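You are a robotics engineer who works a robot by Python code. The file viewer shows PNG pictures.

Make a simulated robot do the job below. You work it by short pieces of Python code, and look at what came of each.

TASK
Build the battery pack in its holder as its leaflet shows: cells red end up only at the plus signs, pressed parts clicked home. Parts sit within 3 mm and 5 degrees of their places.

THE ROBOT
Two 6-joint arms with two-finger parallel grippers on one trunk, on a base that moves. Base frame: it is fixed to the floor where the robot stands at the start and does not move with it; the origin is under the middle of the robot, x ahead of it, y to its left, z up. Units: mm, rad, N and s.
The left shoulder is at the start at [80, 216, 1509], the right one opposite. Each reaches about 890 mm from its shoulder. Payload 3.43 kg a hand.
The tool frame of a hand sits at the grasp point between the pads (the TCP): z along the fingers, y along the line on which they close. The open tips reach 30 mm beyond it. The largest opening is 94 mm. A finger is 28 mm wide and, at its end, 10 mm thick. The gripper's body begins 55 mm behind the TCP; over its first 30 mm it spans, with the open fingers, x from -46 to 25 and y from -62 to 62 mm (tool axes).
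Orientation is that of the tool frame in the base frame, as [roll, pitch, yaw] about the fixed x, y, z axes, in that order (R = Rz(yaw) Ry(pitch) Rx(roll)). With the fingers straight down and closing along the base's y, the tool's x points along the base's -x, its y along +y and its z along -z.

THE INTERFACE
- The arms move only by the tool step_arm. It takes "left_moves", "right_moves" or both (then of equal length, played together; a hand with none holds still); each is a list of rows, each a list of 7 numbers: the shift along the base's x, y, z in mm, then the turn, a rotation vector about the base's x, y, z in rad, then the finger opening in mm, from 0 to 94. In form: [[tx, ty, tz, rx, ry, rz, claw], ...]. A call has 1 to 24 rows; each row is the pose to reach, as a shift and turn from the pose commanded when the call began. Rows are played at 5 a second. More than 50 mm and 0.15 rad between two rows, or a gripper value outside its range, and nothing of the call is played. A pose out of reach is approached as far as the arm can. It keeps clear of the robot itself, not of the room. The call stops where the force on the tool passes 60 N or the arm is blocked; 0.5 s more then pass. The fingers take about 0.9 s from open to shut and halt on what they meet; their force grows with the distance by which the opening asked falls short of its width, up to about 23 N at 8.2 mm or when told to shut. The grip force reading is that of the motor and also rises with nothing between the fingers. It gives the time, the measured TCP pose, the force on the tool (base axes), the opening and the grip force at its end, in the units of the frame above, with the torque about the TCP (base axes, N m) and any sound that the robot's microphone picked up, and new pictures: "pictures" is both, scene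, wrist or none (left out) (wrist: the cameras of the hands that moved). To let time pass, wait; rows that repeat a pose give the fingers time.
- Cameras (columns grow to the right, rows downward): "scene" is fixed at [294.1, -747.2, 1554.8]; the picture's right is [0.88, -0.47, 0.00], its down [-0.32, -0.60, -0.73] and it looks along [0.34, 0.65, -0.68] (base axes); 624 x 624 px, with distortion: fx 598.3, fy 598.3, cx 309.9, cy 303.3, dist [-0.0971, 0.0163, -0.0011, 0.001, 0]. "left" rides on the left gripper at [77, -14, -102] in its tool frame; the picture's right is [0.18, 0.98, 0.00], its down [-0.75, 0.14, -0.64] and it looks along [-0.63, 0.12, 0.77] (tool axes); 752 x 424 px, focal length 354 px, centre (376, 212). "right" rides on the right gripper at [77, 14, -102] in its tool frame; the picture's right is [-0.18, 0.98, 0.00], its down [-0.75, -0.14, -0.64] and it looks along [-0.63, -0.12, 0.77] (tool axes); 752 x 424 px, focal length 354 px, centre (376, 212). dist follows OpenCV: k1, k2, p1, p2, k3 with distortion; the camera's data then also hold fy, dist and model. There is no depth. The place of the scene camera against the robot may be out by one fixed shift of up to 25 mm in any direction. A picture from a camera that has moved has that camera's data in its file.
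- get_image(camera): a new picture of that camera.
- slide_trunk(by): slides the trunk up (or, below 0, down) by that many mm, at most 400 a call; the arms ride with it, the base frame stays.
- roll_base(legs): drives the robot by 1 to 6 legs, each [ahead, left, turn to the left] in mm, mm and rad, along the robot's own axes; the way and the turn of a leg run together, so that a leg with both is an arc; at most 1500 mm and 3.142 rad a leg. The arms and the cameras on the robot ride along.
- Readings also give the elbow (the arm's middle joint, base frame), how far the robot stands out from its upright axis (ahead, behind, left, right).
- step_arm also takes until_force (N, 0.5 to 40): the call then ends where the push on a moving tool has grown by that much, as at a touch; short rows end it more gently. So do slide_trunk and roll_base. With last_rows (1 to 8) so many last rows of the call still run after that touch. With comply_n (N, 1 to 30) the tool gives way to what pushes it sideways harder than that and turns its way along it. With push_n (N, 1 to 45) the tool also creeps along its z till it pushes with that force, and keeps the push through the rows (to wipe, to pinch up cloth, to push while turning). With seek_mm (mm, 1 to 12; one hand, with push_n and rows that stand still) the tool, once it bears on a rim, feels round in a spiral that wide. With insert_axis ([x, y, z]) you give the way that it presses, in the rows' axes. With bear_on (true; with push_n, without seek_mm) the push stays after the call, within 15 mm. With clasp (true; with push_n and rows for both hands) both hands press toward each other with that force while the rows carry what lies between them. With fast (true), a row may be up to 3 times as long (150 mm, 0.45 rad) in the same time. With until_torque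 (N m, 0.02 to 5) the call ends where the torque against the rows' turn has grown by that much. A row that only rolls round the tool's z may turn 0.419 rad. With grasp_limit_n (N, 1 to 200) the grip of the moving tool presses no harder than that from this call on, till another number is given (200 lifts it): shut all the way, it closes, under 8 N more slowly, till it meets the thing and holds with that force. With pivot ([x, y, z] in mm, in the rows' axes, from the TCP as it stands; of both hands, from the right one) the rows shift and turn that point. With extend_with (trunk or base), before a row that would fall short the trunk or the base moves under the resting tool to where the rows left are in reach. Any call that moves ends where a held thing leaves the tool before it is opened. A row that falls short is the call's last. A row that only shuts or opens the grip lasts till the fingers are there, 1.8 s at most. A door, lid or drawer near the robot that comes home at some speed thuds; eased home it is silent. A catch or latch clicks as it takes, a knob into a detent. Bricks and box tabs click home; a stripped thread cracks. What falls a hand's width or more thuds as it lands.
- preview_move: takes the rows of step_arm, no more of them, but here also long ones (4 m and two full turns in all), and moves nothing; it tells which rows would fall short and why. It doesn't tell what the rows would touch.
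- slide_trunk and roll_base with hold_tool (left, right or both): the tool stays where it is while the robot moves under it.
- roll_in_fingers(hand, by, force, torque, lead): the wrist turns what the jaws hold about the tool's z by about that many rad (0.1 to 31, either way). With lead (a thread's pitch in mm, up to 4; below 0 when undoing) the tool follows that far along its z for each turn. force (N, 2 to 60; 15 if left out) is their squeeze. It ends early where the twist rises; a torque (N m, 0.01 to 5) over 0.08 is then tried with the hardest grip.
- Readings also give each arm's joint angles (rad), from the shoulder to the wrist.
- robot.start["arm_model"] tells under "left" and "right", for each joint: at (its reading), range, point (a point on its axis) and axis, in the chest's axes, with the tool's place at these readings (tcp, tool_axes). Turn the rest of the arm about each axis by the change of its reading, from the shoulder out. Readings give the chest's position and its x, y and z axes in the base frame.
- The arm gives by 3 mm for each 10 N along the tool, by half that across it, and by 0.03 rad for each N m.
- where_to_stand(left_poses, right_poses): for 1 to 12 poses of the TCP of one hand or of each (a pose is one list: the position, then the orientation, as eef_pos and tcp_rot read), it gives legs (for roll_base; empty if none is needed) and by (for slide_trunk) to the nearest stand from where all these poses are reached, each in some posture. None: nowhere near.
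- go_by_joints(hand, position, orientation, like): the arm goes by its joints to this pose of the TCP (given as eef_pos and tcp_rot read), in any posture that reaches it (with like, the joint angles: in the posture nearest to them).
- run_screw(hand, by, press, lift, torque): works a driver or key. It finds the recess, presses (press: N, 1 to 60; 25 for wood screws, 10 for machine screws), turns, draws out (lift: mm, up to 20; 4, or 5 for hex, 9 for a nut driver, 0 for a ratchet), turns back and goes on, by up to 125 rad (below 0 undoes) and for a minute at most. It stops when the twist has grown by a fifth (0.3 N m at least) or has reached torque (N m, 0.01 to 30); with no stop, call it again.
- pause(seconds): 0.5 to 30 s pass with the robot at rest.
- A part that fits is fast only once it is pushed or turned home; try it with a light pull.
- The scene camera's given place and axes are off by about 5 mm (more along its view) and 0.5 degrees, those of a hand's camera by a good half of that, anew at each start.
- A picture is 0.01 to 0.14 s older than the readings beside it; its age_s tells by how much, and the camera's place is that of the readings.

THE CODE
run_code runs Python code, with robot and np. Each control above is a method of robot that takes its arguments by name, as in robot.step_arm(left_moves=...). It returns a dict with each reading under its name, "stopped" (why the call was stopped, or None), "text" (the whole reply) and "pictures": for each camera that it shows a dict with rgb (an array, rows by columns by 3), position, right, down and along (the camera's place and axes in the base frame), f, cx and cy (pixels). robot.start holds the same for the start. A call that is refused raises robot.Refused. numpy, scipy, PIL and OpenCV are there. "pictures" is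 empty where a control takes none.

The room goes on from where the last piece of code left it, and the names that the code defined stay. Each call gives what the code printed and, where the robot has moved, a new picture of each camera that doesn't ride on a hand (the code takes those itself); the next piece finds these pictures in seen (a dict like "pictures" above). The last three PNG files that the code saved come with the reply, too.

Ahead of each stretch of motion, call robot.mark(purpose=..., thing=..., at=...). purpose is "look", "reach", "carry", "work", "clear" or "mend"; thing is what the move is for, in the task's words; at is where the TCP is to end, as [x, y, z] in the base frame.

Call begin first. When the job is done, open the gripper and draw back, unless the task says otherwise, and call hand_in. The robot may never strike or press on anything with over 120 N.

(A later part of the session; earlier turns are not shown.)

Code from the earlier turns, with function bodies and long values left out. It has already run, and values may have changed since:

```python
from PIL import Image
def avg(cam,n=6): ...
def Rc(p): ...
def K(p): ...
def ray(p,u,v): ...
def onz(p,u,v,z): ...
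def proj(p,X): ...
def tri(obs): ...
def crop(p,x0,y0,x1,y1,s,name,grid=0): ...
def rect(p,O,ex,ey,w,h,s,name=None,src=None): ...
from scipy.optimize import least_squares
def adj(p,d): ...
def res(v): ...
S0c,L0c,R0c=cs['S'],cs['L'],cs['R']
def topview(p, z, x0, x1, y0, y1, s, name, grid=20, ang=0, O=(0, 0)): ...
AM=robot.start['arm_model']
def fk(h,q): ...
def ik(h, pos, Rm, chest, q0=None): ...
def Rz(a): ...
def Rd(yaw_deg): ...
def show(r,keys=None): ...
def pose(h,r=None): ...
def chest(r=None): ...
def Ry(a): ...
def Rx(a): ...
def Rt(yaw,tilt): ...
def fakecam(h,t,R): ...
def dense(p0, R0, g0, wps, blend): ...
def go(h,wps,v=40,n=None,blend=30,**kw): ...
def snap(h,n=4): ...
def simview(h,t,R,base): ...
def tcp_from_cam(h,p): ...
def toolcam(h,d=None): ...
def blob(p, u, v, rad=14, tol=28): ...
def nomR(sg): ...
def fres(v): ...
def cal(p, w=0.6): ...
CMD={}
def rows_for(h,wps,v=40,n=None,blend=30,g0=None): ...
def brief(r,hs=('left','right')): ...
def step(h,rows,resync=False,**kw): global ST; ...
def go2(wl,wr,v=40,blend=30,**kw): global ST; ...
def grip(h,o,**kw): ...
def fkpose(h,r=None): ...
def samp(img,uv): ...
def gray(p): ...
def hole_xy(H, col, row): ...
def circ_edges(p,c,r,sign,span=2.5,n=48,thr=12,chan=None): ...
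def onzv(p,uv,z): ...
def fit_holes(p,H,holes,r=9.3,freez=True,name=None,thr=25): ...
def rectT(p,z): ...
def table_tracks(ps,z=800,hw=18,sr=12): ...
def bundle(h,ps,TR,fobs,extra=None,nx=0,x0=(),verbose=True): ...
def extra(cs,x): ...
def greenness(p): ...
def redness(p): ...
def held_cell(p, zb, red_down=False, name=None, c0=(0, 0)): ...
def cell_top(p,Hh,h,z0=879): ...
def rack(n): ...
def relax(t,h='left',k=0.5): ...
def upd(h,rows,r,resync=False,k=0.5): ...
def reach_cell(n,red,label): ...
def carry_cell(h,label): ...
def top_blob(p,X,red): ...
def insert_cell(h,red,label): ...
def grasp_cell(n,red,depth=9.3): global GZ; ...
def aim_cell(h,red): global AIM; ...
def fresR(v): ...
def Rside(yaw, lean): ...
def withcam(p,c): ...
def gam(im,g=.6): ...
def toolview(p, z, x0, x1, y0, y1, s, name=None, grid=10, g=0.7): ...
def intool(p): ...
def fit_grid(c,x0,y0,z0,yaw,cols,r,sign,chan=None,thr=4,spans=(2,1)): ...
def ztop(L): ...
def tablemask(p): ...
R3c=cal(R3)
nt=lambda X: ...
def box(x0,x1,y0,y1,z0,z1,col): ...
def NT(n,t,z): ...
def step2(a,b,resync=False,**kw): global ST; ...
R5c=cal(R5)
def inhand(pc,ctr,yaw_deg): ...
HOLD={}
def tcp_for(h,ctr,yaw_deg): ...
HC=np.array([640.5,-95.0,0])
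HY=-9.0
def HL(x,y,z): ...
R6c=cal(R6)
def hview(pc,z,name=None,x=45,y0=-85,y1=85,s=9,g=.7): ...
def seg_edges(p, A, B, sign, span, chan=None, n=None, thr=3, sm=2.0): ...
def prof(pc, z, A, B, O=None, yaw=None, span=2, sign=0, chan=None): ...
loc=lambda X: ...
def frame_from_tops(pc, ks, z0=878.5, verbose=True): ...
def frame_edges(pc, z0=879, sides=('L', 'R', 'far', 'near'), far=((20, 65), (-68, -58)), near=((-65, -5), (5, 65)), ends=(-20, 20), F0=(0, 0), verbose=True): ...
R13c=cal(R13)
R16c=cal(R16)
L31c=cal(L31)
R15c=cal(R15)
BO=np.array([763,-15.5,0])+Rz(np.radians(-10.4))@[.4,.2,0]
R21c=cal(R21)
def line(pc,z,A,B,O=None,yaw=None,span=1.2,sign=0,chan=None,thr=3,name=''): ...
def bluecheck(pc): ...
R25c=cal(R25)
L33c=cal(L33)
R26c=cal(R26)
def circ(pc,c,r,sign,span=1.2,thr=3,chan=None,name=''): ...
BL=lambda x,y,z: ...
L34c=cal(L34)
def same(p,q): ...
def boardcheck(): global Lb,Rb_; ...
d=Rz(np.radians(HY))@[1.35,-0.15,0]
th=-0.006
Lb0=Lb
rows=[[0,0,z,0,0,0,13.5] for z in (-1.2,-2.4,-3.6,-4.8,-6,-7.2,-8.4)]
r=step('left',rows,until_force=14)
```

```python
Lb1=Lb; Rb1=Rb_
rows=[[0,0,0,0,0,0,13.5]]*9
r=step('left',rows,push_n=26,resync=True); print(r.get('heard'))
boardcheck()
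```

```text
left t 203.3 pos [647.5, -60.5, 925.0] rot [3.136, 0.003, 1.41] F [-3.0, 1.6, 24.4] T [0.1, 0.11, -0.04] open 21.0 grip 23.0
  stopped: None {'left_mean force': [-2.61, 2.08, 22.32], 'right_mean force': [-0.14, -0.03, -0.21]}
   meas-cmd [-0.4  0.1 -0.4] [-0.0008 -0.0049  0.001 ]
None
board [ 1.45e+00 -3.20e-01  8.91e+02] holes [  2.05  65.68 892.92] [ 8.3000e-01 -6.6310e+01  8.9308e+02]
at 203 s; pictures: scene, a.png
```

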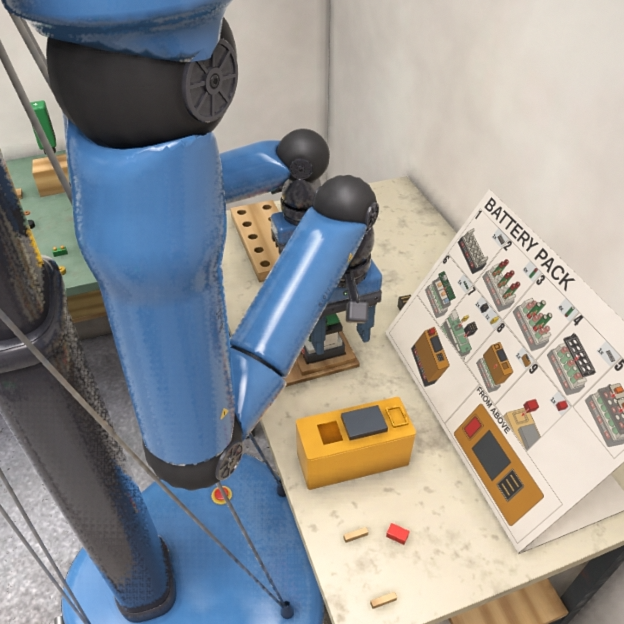

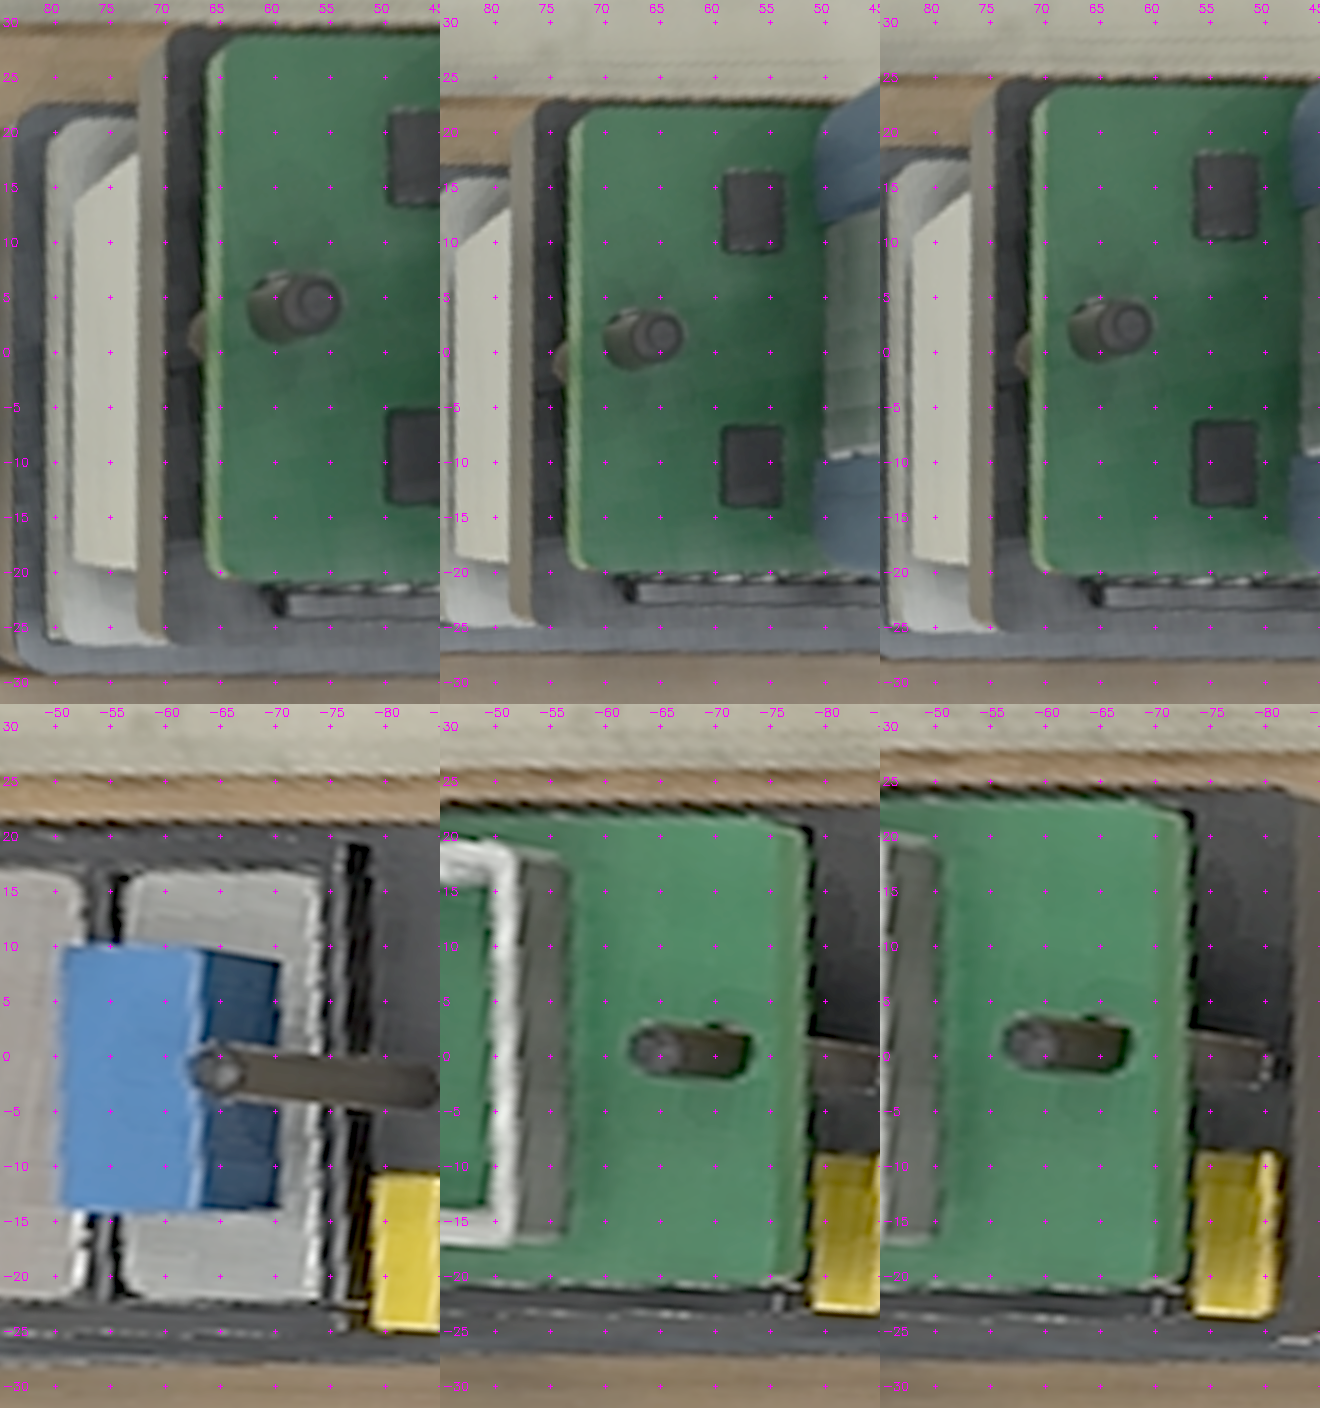

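```python
C0=np.array([825,-122,0.])
ims=[]
for p_ in (L34c,Lb0,R21c,R25c):
    uv=proj(p_,C0+[0,0,812])[0]; x0,y0=int(uv[0]-45),int(uv[1]-45); print(x0,y0)
    ims.append(gam(crop(p_,x0,y0,x0+90,y0+90,8,'t.png',10),.55))
Image.fromarray(np.vstack([np.hstack(ims[:2]),np.hstack(ims[2:])])).save('a.png')
import os; os.remove('t.png')
```

```text
565 126
572 133
100 153
98 160
at 203 s; pictures: a.png
```

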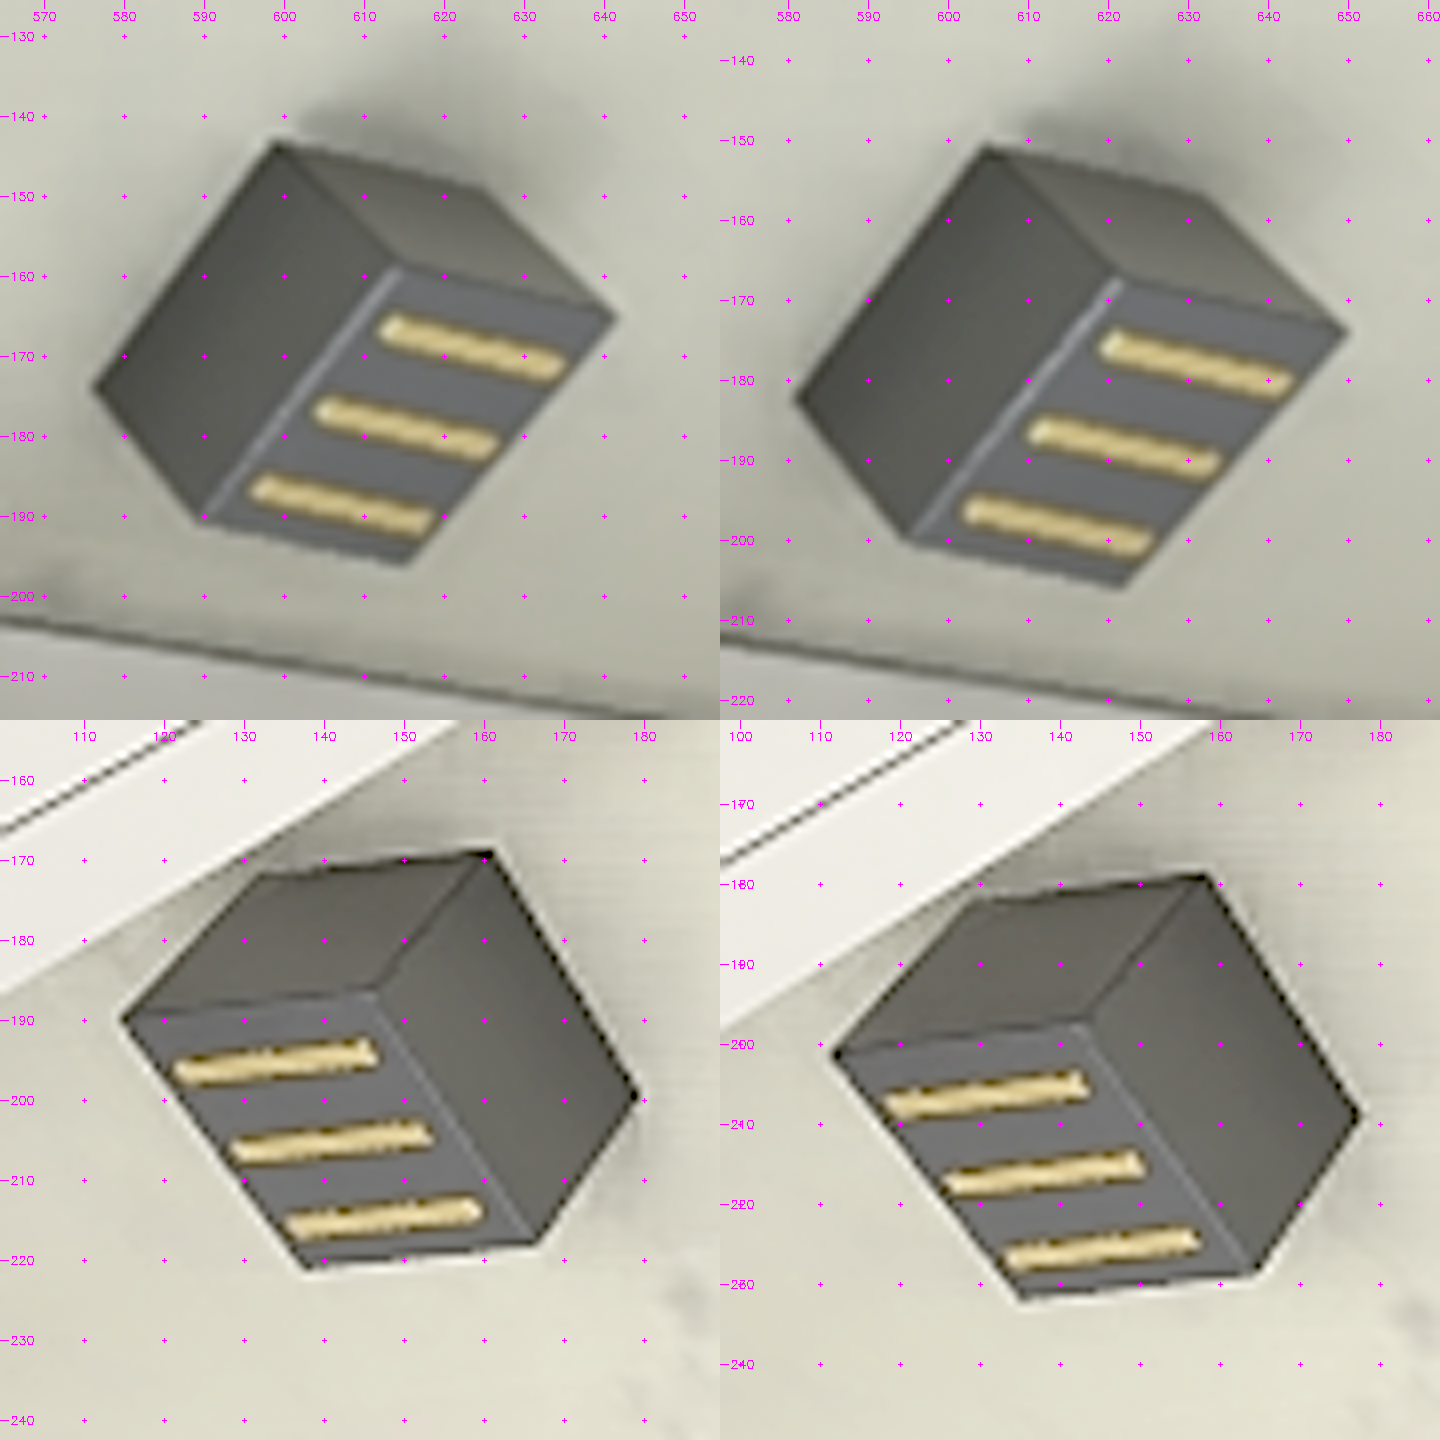

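```python
def boxfit(obs,v0,z0=800,fix={}):
    def cor(v,s): return np.array([v[0],v[1],z0])+Rz(np.radians(v[2]))@[s[0]*v[3]/2,s[1]*v[4]/2,s[2]*v[5]]
    def f(v): return np.r_[np.concatenate([proj(p,cor(v,s))[0]-uv for p,s,uv in obs]),[(v[k]-x)*30 for k,x in fix.items()]]
    s=least_squares(f,v0); print(s.x.round(2),'rms',np.sqrt((s.fun**2).mean()).round(2)); return s.x
oL=[(L34c,s,uv) for s,uv in [((-1,1,0),(598.9,143.1)),((1,1,0),(624.9,148.9)),((1,1,1),(642,165)),((1,-1,1),(615.4,196.4)),((-1,-1,1),(589.1,190.8)),((-1,-1,0),(575.8,173.8)),((-1,1,1),(614,158.6))]]
oR=[(R21c,s,uv) for s,uv in [((-1,-1,0),(161.4,168.5)),((1,-1,0),(132.3,171.8)),((1,-1,1),(114.5,189.8)),((1,1,1),(137.6,221.5)),((-1,1,1),(166.9,218.3)),((-1,1,0),(179.5,199.8)),((-1,-1,1),(146.5,186.3))]]
v0=[825,-122,-9,22,30,26]
vL=boxfit(oL,v0); vR=boxfit(oR,v0); vC=boxfit(oL+oR,v0); print(nt(np.r_[vC[:2],0]))
# leaflet: front-left corner and its left edge
print('corner',nt(onz(L34c,760/1.5,292/1.5,800)),nt(onz(R21c,402/2,250/2,800)),nt(onz(L34c,1055/1.5,337/1.5,800)))
Image.fromarray(gam(Lb['rgb'])).resize((1504,848),Image.LANCZOS).save('a.png')
b=gam(topview(L31c,803+7,-25,25,-60,15,14,None,5,np.radians(-10.6),BO[:2]),.8); c=gam(topview(R15c,803+7,-25,25,-60,15,14,None,5,np.radians(-10.6),BO[:2]),.8)
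Image.fromarray(np.vstack([b,c])).save('b.png')
```

```text
[ 822.14 -121.1   -11.74   23.08   29.05   22.59] rms 0.17
[ 820.83 -123.11  -12.87   23.09   29.26   22.62] rms 0.23
[ 822.46 -122.02  -12.41   23.37   29.49   21.45] rms 0.85
[831.4   8.9   0. ]
corner [772.4 -34.2 800. ] [771.5 -33.3 800. ] [963.4 -32.6 800. ]
at 203 s; pictures: a.png, b.png
```

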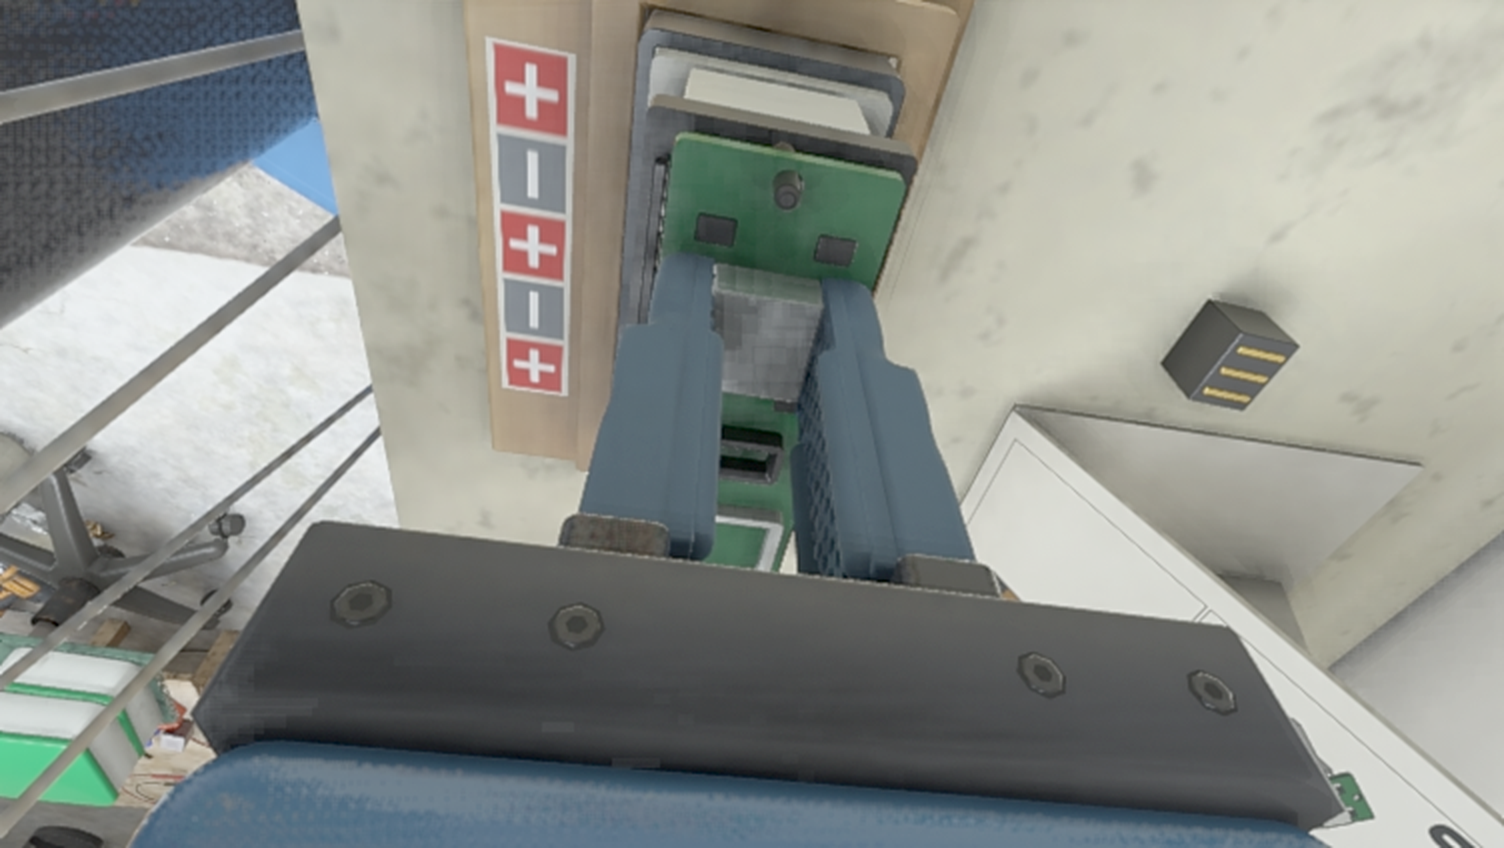

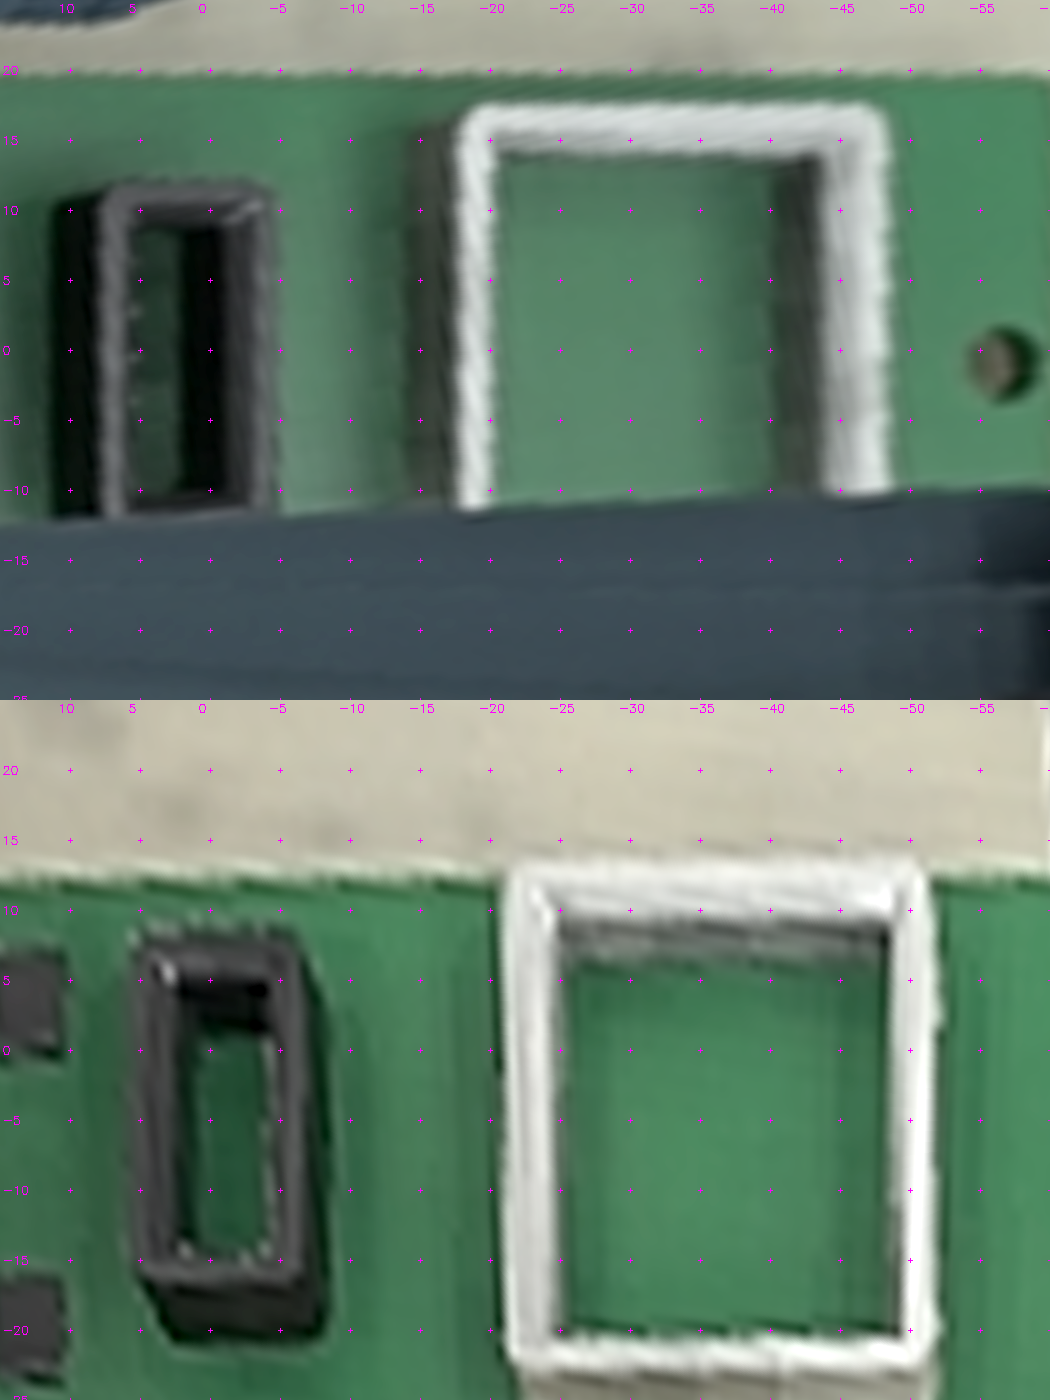

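```python
CC=np.array([821.6,-122.0,800]); CY=-12.2
ch=chest(); print(ch, np.array(AM['left']['range']).round(2).tolist())
al=15
Rg=Rt(CY-90,al); print(Rg.round(2))
tipc=CC+[0,0,12.5]; Pg=tipc-Rg[:,2]*29.6; print(Pg,nt(Pg))
for nm,P_,R_ in [('pick',Pg,Rg),('above',Pg+[0,0,60],Rg),('carry',HL(30,-36,957),Rt(-20,al)),('hover',HL(-7.7,-36,957),Rt(-9,al)),('place',HL(-7.7,-36,935),Rt(-9,al)),('fuse hover',HL(0,0,952),Rt(-9,0)),('fuse hover',HL(0,0,952),Rt(-99,0))]:
    q,e,pts=ik('left',P_,R_,ch); print(nm,q.round(2),round(e,2),[nt(x) for x in pts[-3:]])
# body corner clearance to the leaflet plane
for pt in [(-46,0,-55),(-46,0,-85),(-14,0,29.6),(14,0,29.6),(-40,0,-230)]:
    print(pt,nt(Pg+Rg@pt))
ims=[]
for p_ in (L31c,L33c,R15c,R13c):
    uv=proj(p_,[650,32,808])[0]; x0,y0=int(max(uv[0]-45,0)),int(max(uv[1]-45,0)); print(x0,y0)
    ims.append(gam(crop(p_,x0,y0,x0+90,y0+90,8,None or 'a.png',10),.8))
Image.fromarray(np.vstack([np.hstack(ims[:2]),np.hstack(ims[2:])])).save('a.png')
```

```text
[ 3.37000000e+02 -1.36600000e+02  1.41320000e+03 -1.66973493e-01] [[-1.87, 1.87], [-1.15, 2.16], [0.0, 0.0], [0.03, 2.57], [-2.86, 2.86], [-2.01, 2.01], [-3.0, 3.0]]
[[ 0.2   0.98 -0.05]
 [ 0.94 -0.21 -0.25]
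 [-0.26  0.   -0.97]]
[ 823.21896851 -114.51197409  841.09140446] [831.   16.4 841.1]
pick [-0.15  0.13  0.    1.49  0.26 -1.6  -1.46] 0.0 [array([ 621. ,  103.4, 1027.4]), array([ 833.9,   69.4, 1039.1]), array([832.9,  51.3, 971.5])]
above [-0.15  0.14  0.    1.68  0.27 -1.78 -1.41] 0.0 [array([ 626.8,  102.5, 1047.6]), array([ 833.9,   69.4, 1099.1]), array([ 832.9,   51.3, 1031.5])]
carry [-0.67 -0.27  0.    2.28 -0.12 -1.77  0.45] 0.0 [array([ 472.8,  103.5, 1063.6]), array([ 625.4,  -18.9, 1155. ]), array([ 643.2,  -22.4, 1087.4])]
hover [-0.81 -0.33  0.    2.33 -0.2  -1.81  0.76] 0.0 [array([ 452.6,  115.2, 1066.6]), array([ 586.8,  -29.1, 1155. ]), array([ 604.9,  -29.1, 1087.4])]
place [-0.81 -0.35  0.    2.27 -0.19 -1.73  0.77] 0.0 [array([ 448.4,  119.7, 1059.9]), array([ 586.8,  -29.1, 1133. ]), array([ 604.9,  -29.1, 1065.4])]
fuse hover [-0.53 -0.26  0.    2.27  0.   -2.01  0.54] 1.86 [array([ 478.8,  107.5, 1063.6]), array([ 646.5,    7.5, 1155.7]), array([ 646.8,    7.4, 1085.7])]
fuse hover [-0.53 -0.26  0.    2.27  0.   -2.01 -1.03] 1.86 [array([ 478.8,  107.5, 1063.6]), array([ 646.5,    7.5, 1155.7]), array([ 646.8,    7.4, 1085.7])]
(-46, 0, -55) [829.3 -13.7 906.1]
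(-46, 0, -85) [829.8  -6.  935.1]
(-14, 0, 29.6) [829.8  -4.7 816.1]
(14, 0, 29.6) [831.3  22.3 808.9]
(-40, 0, -230) [ 832.1   37.3 1073.6]
60 63
28 92
536 0
593 0
at 203 s; pictures: a.png
```

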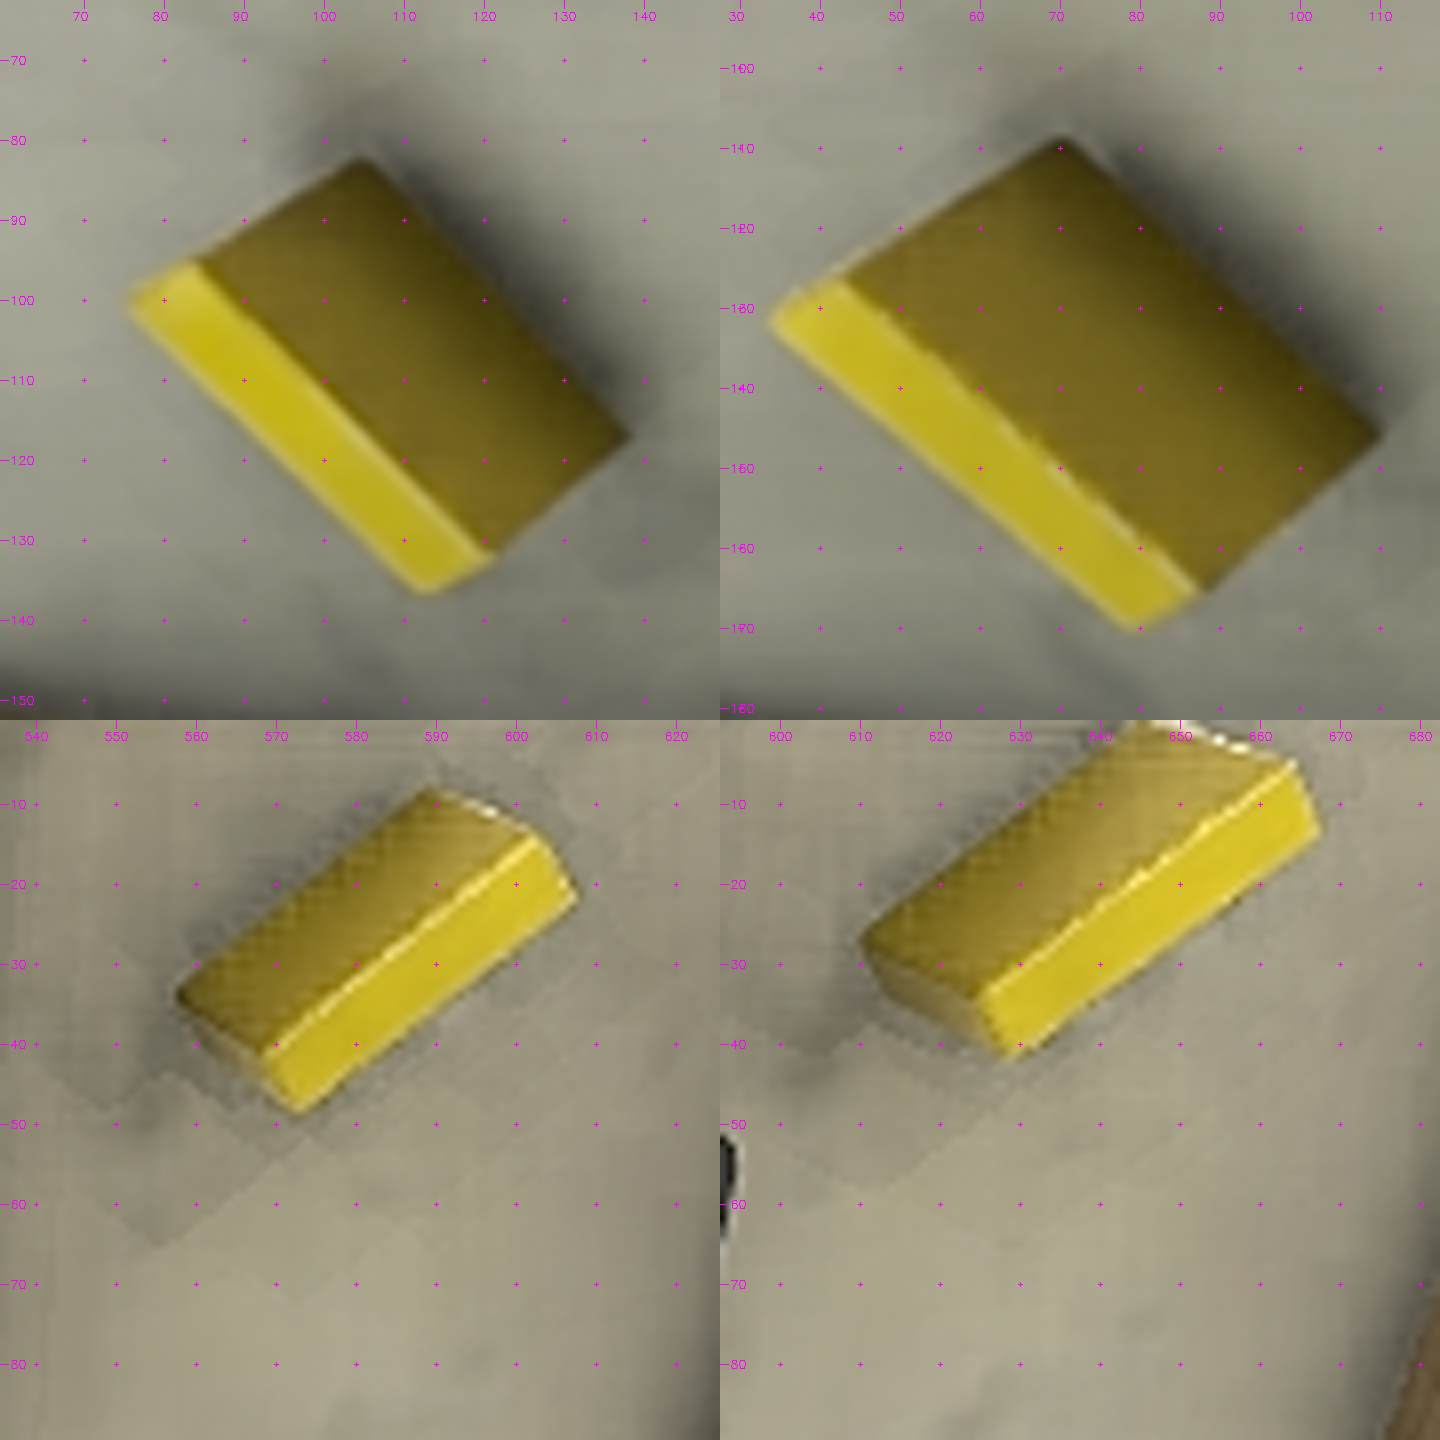

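```python
fL=[(L33c,s,uv) for s,uv in [((-1,1,0),(70.3,108.3)),((1,1,0),(110.6,146)),((1,1,1),(87.6,165.8)),((1,-1,1),(79.4,170.8)),((-1,-1,1),(33,131.3)),((-1,1,1),(42.8,125.9))]]
fR=[(R15c,s,uv) for s,uv in [((1,-1,0),(557.1,34)),((-1,-1,0),(589.6,7.8)),((-1,-1,1),(602.6,13.5)),((-1,1,1),(608,22.3)),((1,1,1),(572.8,49)),((1,-1,1),(567.8,42))]]
v0=[650,32,-55,18,6,16]; boxfit(fL,v0); boxfit(fR,v0); vF=boxfit(fL+fR,v0)
CO=np.array([574,-341,0.])
for nm in ('R0c','R1c','R3c','R6c','R5c','R4c','R16c'):
    p_=globals()[nm]; print(nm,np.round(p_['position']),proj(p_,CO+[0,0,880]).round())
ims=[gam(topview(p_,880,-90,90,-50,50,4.5,None,10,np.radians(-13),CO[:2]),.8) for p_ in (R3c,R6c,R5c,R16c)]
Image.fromarray(np.hstack(ims)).save('a.png')
sc=robot.get_image(camera='scene')['pictures']['scene']; print(S0c.keys())
crop(sc,280,380,440,510,8,'b.png',10);
```

```text
[649.7   31.12 -65.36  18.6    5.1   15.43] rms 0.26
[648.54  32.08 -64.36  18.71   5.6   15.  ] rms 0.27
[649.09  31.34 -65.43  18.65   5.66  14.97] rms 1.39
R0c [ 325. -209. 1140.] [[296. 249.]]
R1c [ 520. -379. 1138.] [[464.  -6.]]
R3c [ 569. -515. 1051.] [[671. 122.]]
R6c [ 540. -216. 1038.] [[156. 116.]]
R5c [ 568. -517.  934.] [[933. 331.]]
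R4c [ 569. -517.  955.] [[865. 268.]]
R16c [ 456. -264.  952.] [[134. 319.]]
dict_keys(['position', 'right', 'down', 'along', 'f', 'cx', 'cy', 'fy', 'dist', 'model', 'age_s', 'rgb', 'rgbf'])
at 203 s; pictures: a.png, b.png
```

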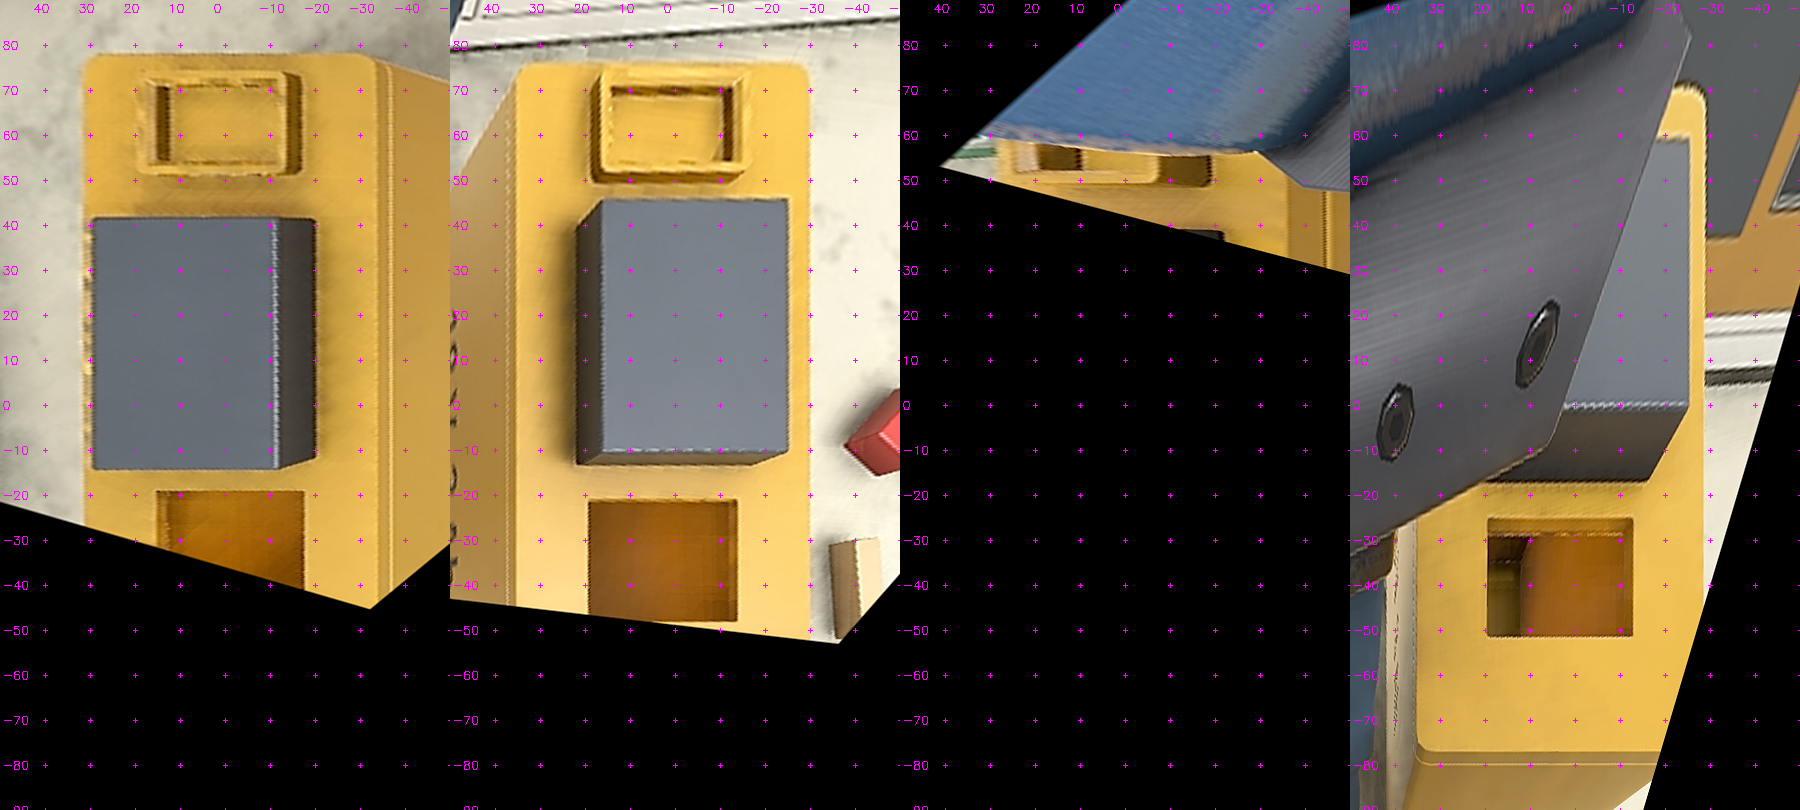

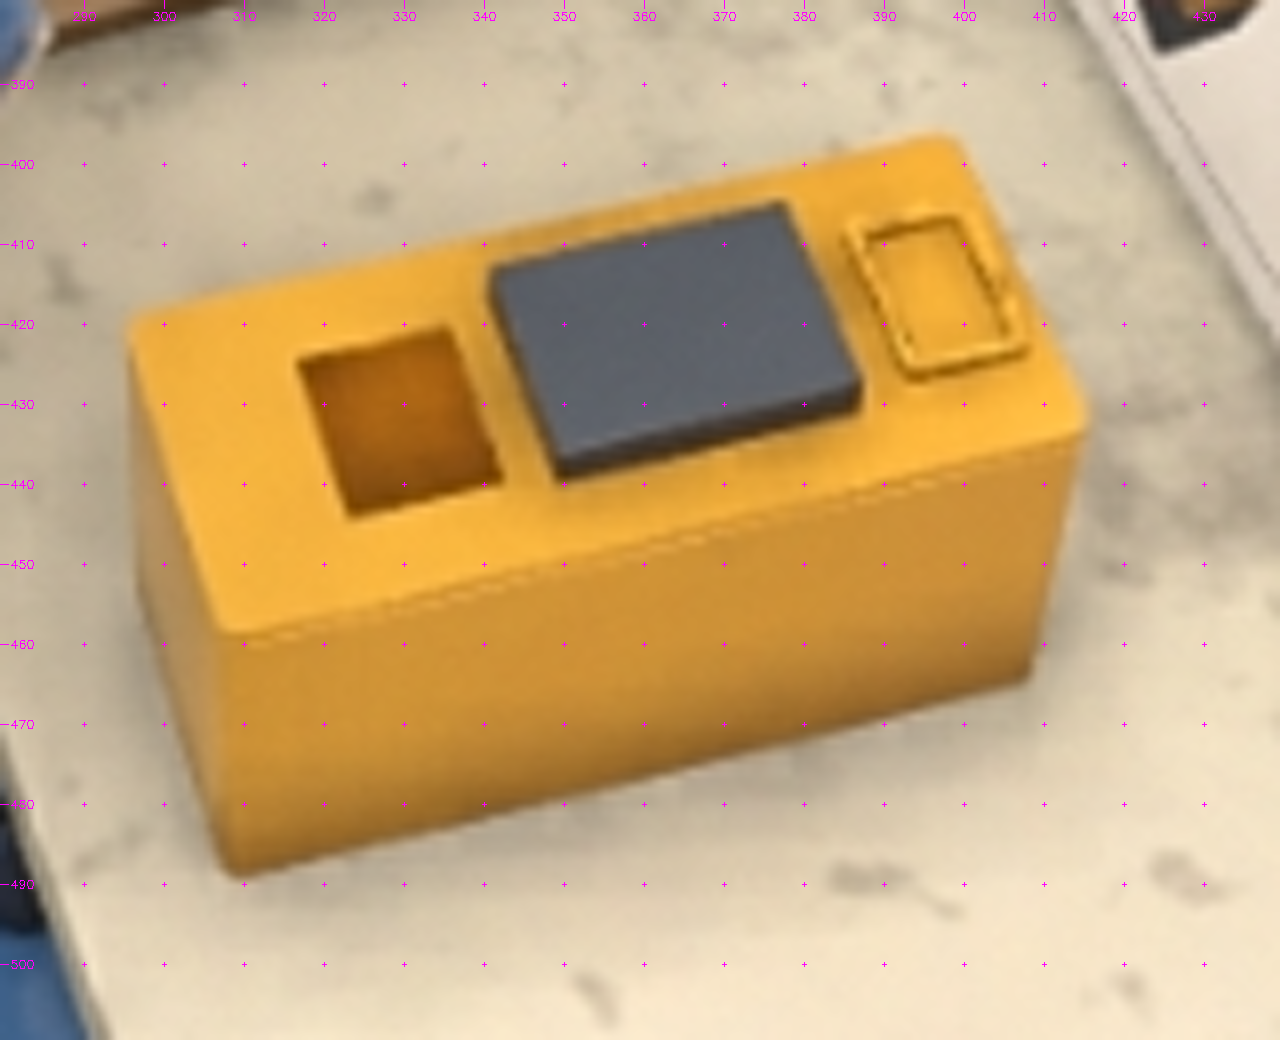

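```python
robot.mark(purpose='clear',thing='board',at=[647.5,-60.5,926])
r=step('left',[[0,0,8.3,0,0,0,13.5],[0,0,9.6,0,0,0,32],[0,0,9.6,0,0,0,32]],resync=True)
CO=np.array([574.2,-340.2,0.]); PCv=CO+Rz(np.radians(-13))@[-20,0,925]
p0=CMD['left'][0]; Ph=Pg+[0,0,32]
wl=[(p0+[0,0,24],None,36),(NT(740,40,935),Rt(-101,12),40),(Ph+[0,0,22],Rg,40),(Ph,Rg,40)]
wr=[(PCv+[0,0,8],Rd(-13),86),(PCv,Rd(-13),88)]
n=max(len(rows_for('left',wl,34,None,[12,40,15])),len(rows_for('right',wr,40,None,5))); a=rows_for('left',wl,34,n,[12,40,15]); b=rows_for('right',wr,40,n,5)
for x in a: print(nt(p0+x[:3]),x[6].round())
pv=robot.preview_move(left_moves=a.tolist(),right_moves=b.tolist())['text']; print(pv[:300])
if pv.startswith('every'):
    robot.mark(purpose='reach',thing='connector',at=Ph.round(1).tolist())
    r=step2(a,b)
    L35=snap('left'); L35c=cal(L35); R28=snap('right'); R28c=cal(R28)
    Image.fromarray(np.vstack([gam(L35['rgb']),gam(R28['rgb'],.9)])).resize((1128,1272),Image.LANCZOS).save('a.png')
    b_=gam(topview(L35c,822.6,-25,25,-25,25,14,None,5,np.radians(CY),CC[:2]),.7); Image.fromarray(b_).save('b.png')
```

```text
left t 204.0 pos [647.9, -60.7, 924.8] rot [-3.138, -0.003, 1.408] F [-0.2, 0.0, 1.7] T [-0.04, 0.03, 0.01] open 31.8 grip 0.1
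   meas-cmd [ 0.4 -0.2 -9.8] [ 0.0074  0.0081 -0.002 ]
[649.4  42.  932.6] 33.0
[653.4  41.9 946. ] 36.0
[670.4  41.5 945.6] 37.0
[687.6  41.2 943. ] 38.0
[704.7  40.7 940.3] 38.0
[721.7  39.8 937. ] 39.0
[738.5  38.  932.7] 40.0
[754.8  35.4 927.5] 40.0
[770.7  32.  921.5] 40.0
[786.2  28.  914.7] 40.0
[801.7  24.  907.9] 40.0
[817.2  20.  901.2] 40.0
[829.7  16.8 890.3] 40.0
[831.   16.4 878.3] 40.0
[831.   16.4 873.1] 40.0
every row is in reach
left t 207.5 pos [823.6, -112.7, 873.1] rot [3.138, 0.268, 1.359] F [0.3, -1.5, -0.1] T [0.02, -0.01, 0.0] open 40.4 grip 0.1
right t 207.5 pos [554.1, -338.0, 923.9] rot [3.141, 0.002, 2.918] F [0.2, 0.2, 0.8] T [0.01, -0.03, -0.02] open 88.4 grip 0.1
   meas-cmd [0.4 1.8 0. ] [-0.0068 -0.0021  0.0021]
   meas-cmd [-0.6 -2.3 -1.1] [ 0.0001 -0.0021  0.0033]
at 207 s; pictures: scene, a.png, b.png
```

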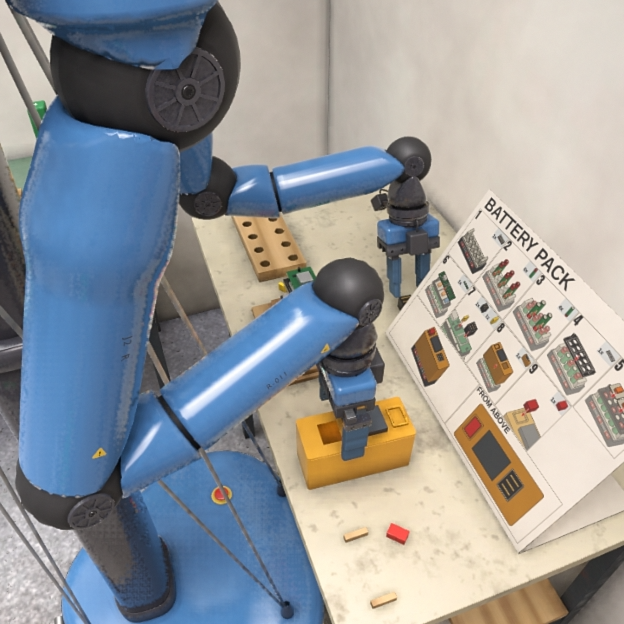

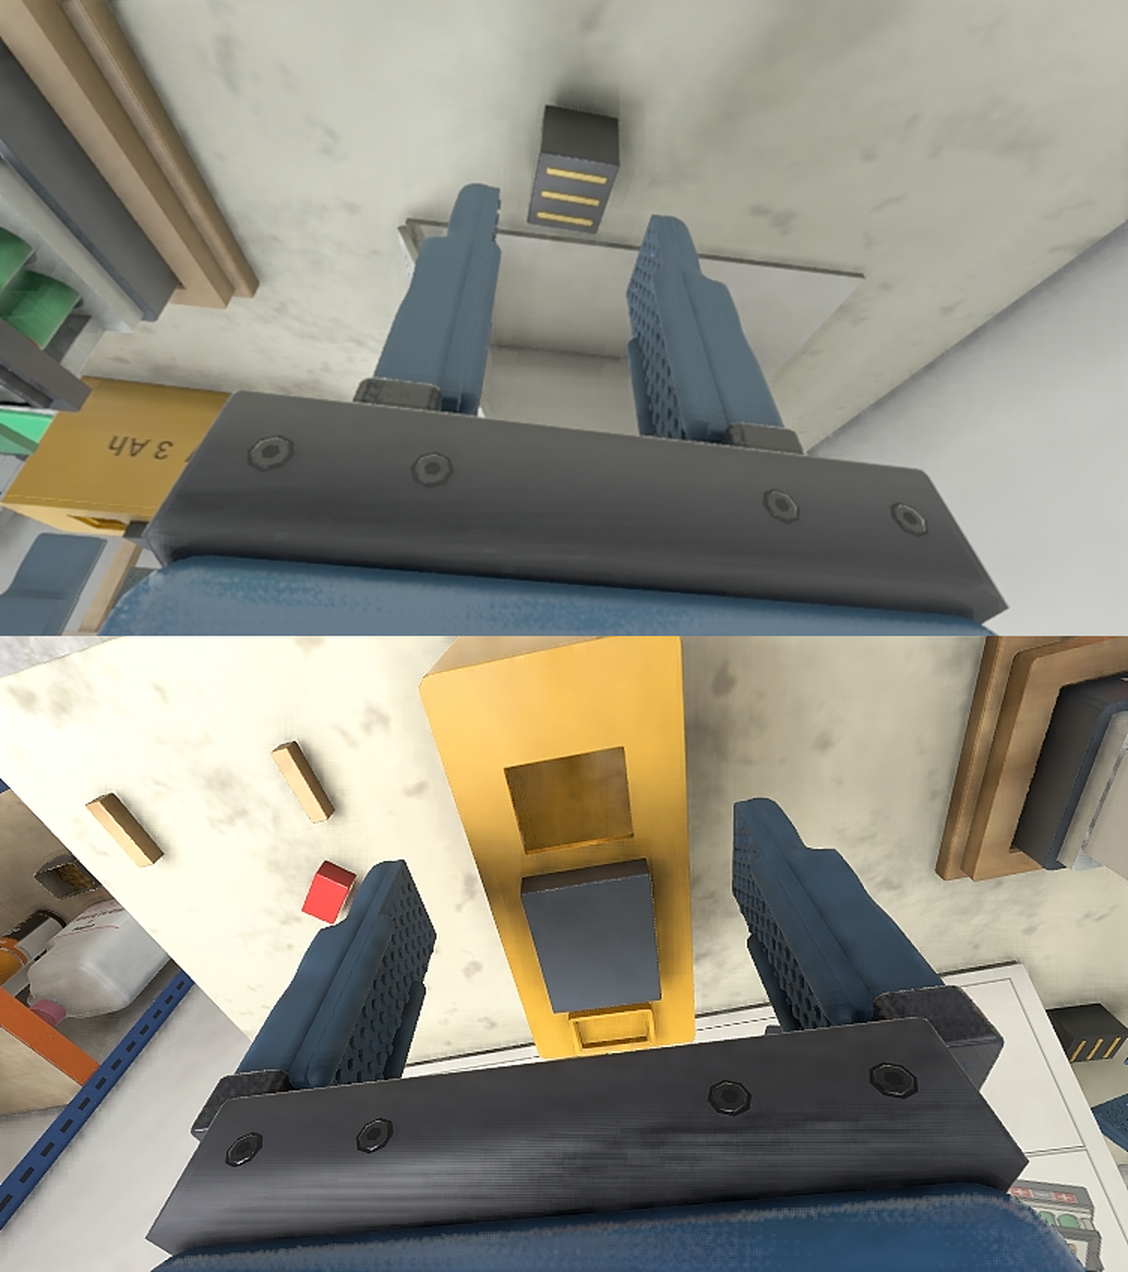

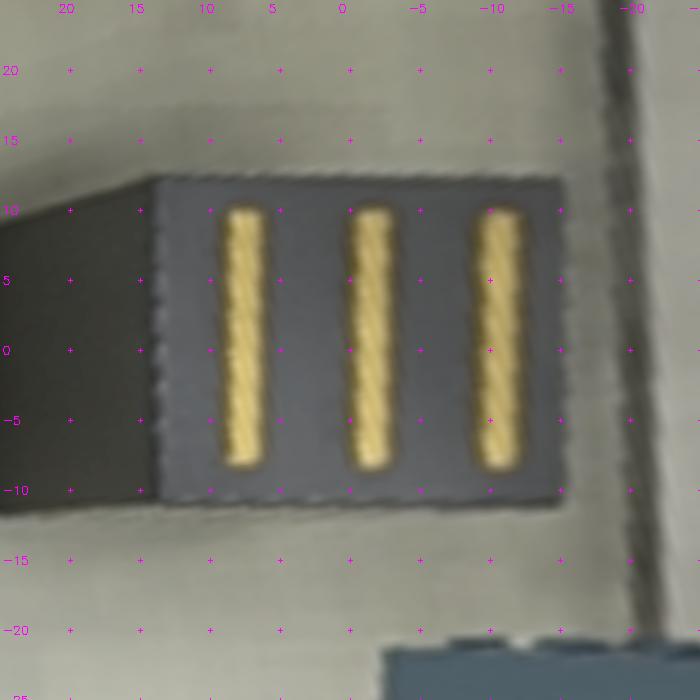

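```python
CC=CC+Rz(np.radians(CY))@[.6,-.7,0]; Pg=CC+[0,0,12.5]-Rg[:,2]*29.6
robot.mark(purpose='reach',thing='connector',at=Pg.round(1).tolist())
a=rows_for('left',[(Pg,Rg,36)],14); a=np.vstack([a,a[-1]]); a[-1,6]=14.5
r=step('left',a)
L36=snap('left'); L36c=cal(L36); print(L36c['tcpb'][0]-Pg)
a=gam(topview(L36c,822.6,-25,25,-25,25,14,None,5,np.radians(CY),CC[:2]),.7); b=gam(topview(L36c,800,-25,25,-25,25,14,None,5,np.radians(CY),CC[:2]),.7); Image.fromarray(np.hstack([a,b])).save('a.png')
```

```text
left t 209.1 pos [823.6, -113.7, 841.4] rot [3.135, 0.26, 1.357] F [0.0, 0.8, 1.3] T [-0.01, 0.04, -0.03] open 23.3 grip 21.3
   meas-cmd [-0.1  1.6  0.3] [ 0.0004 -0.0066  0.0008]
[-0.05748699  1.328233    0.44373986]
at 209 s; pictures: scene, a.png
```

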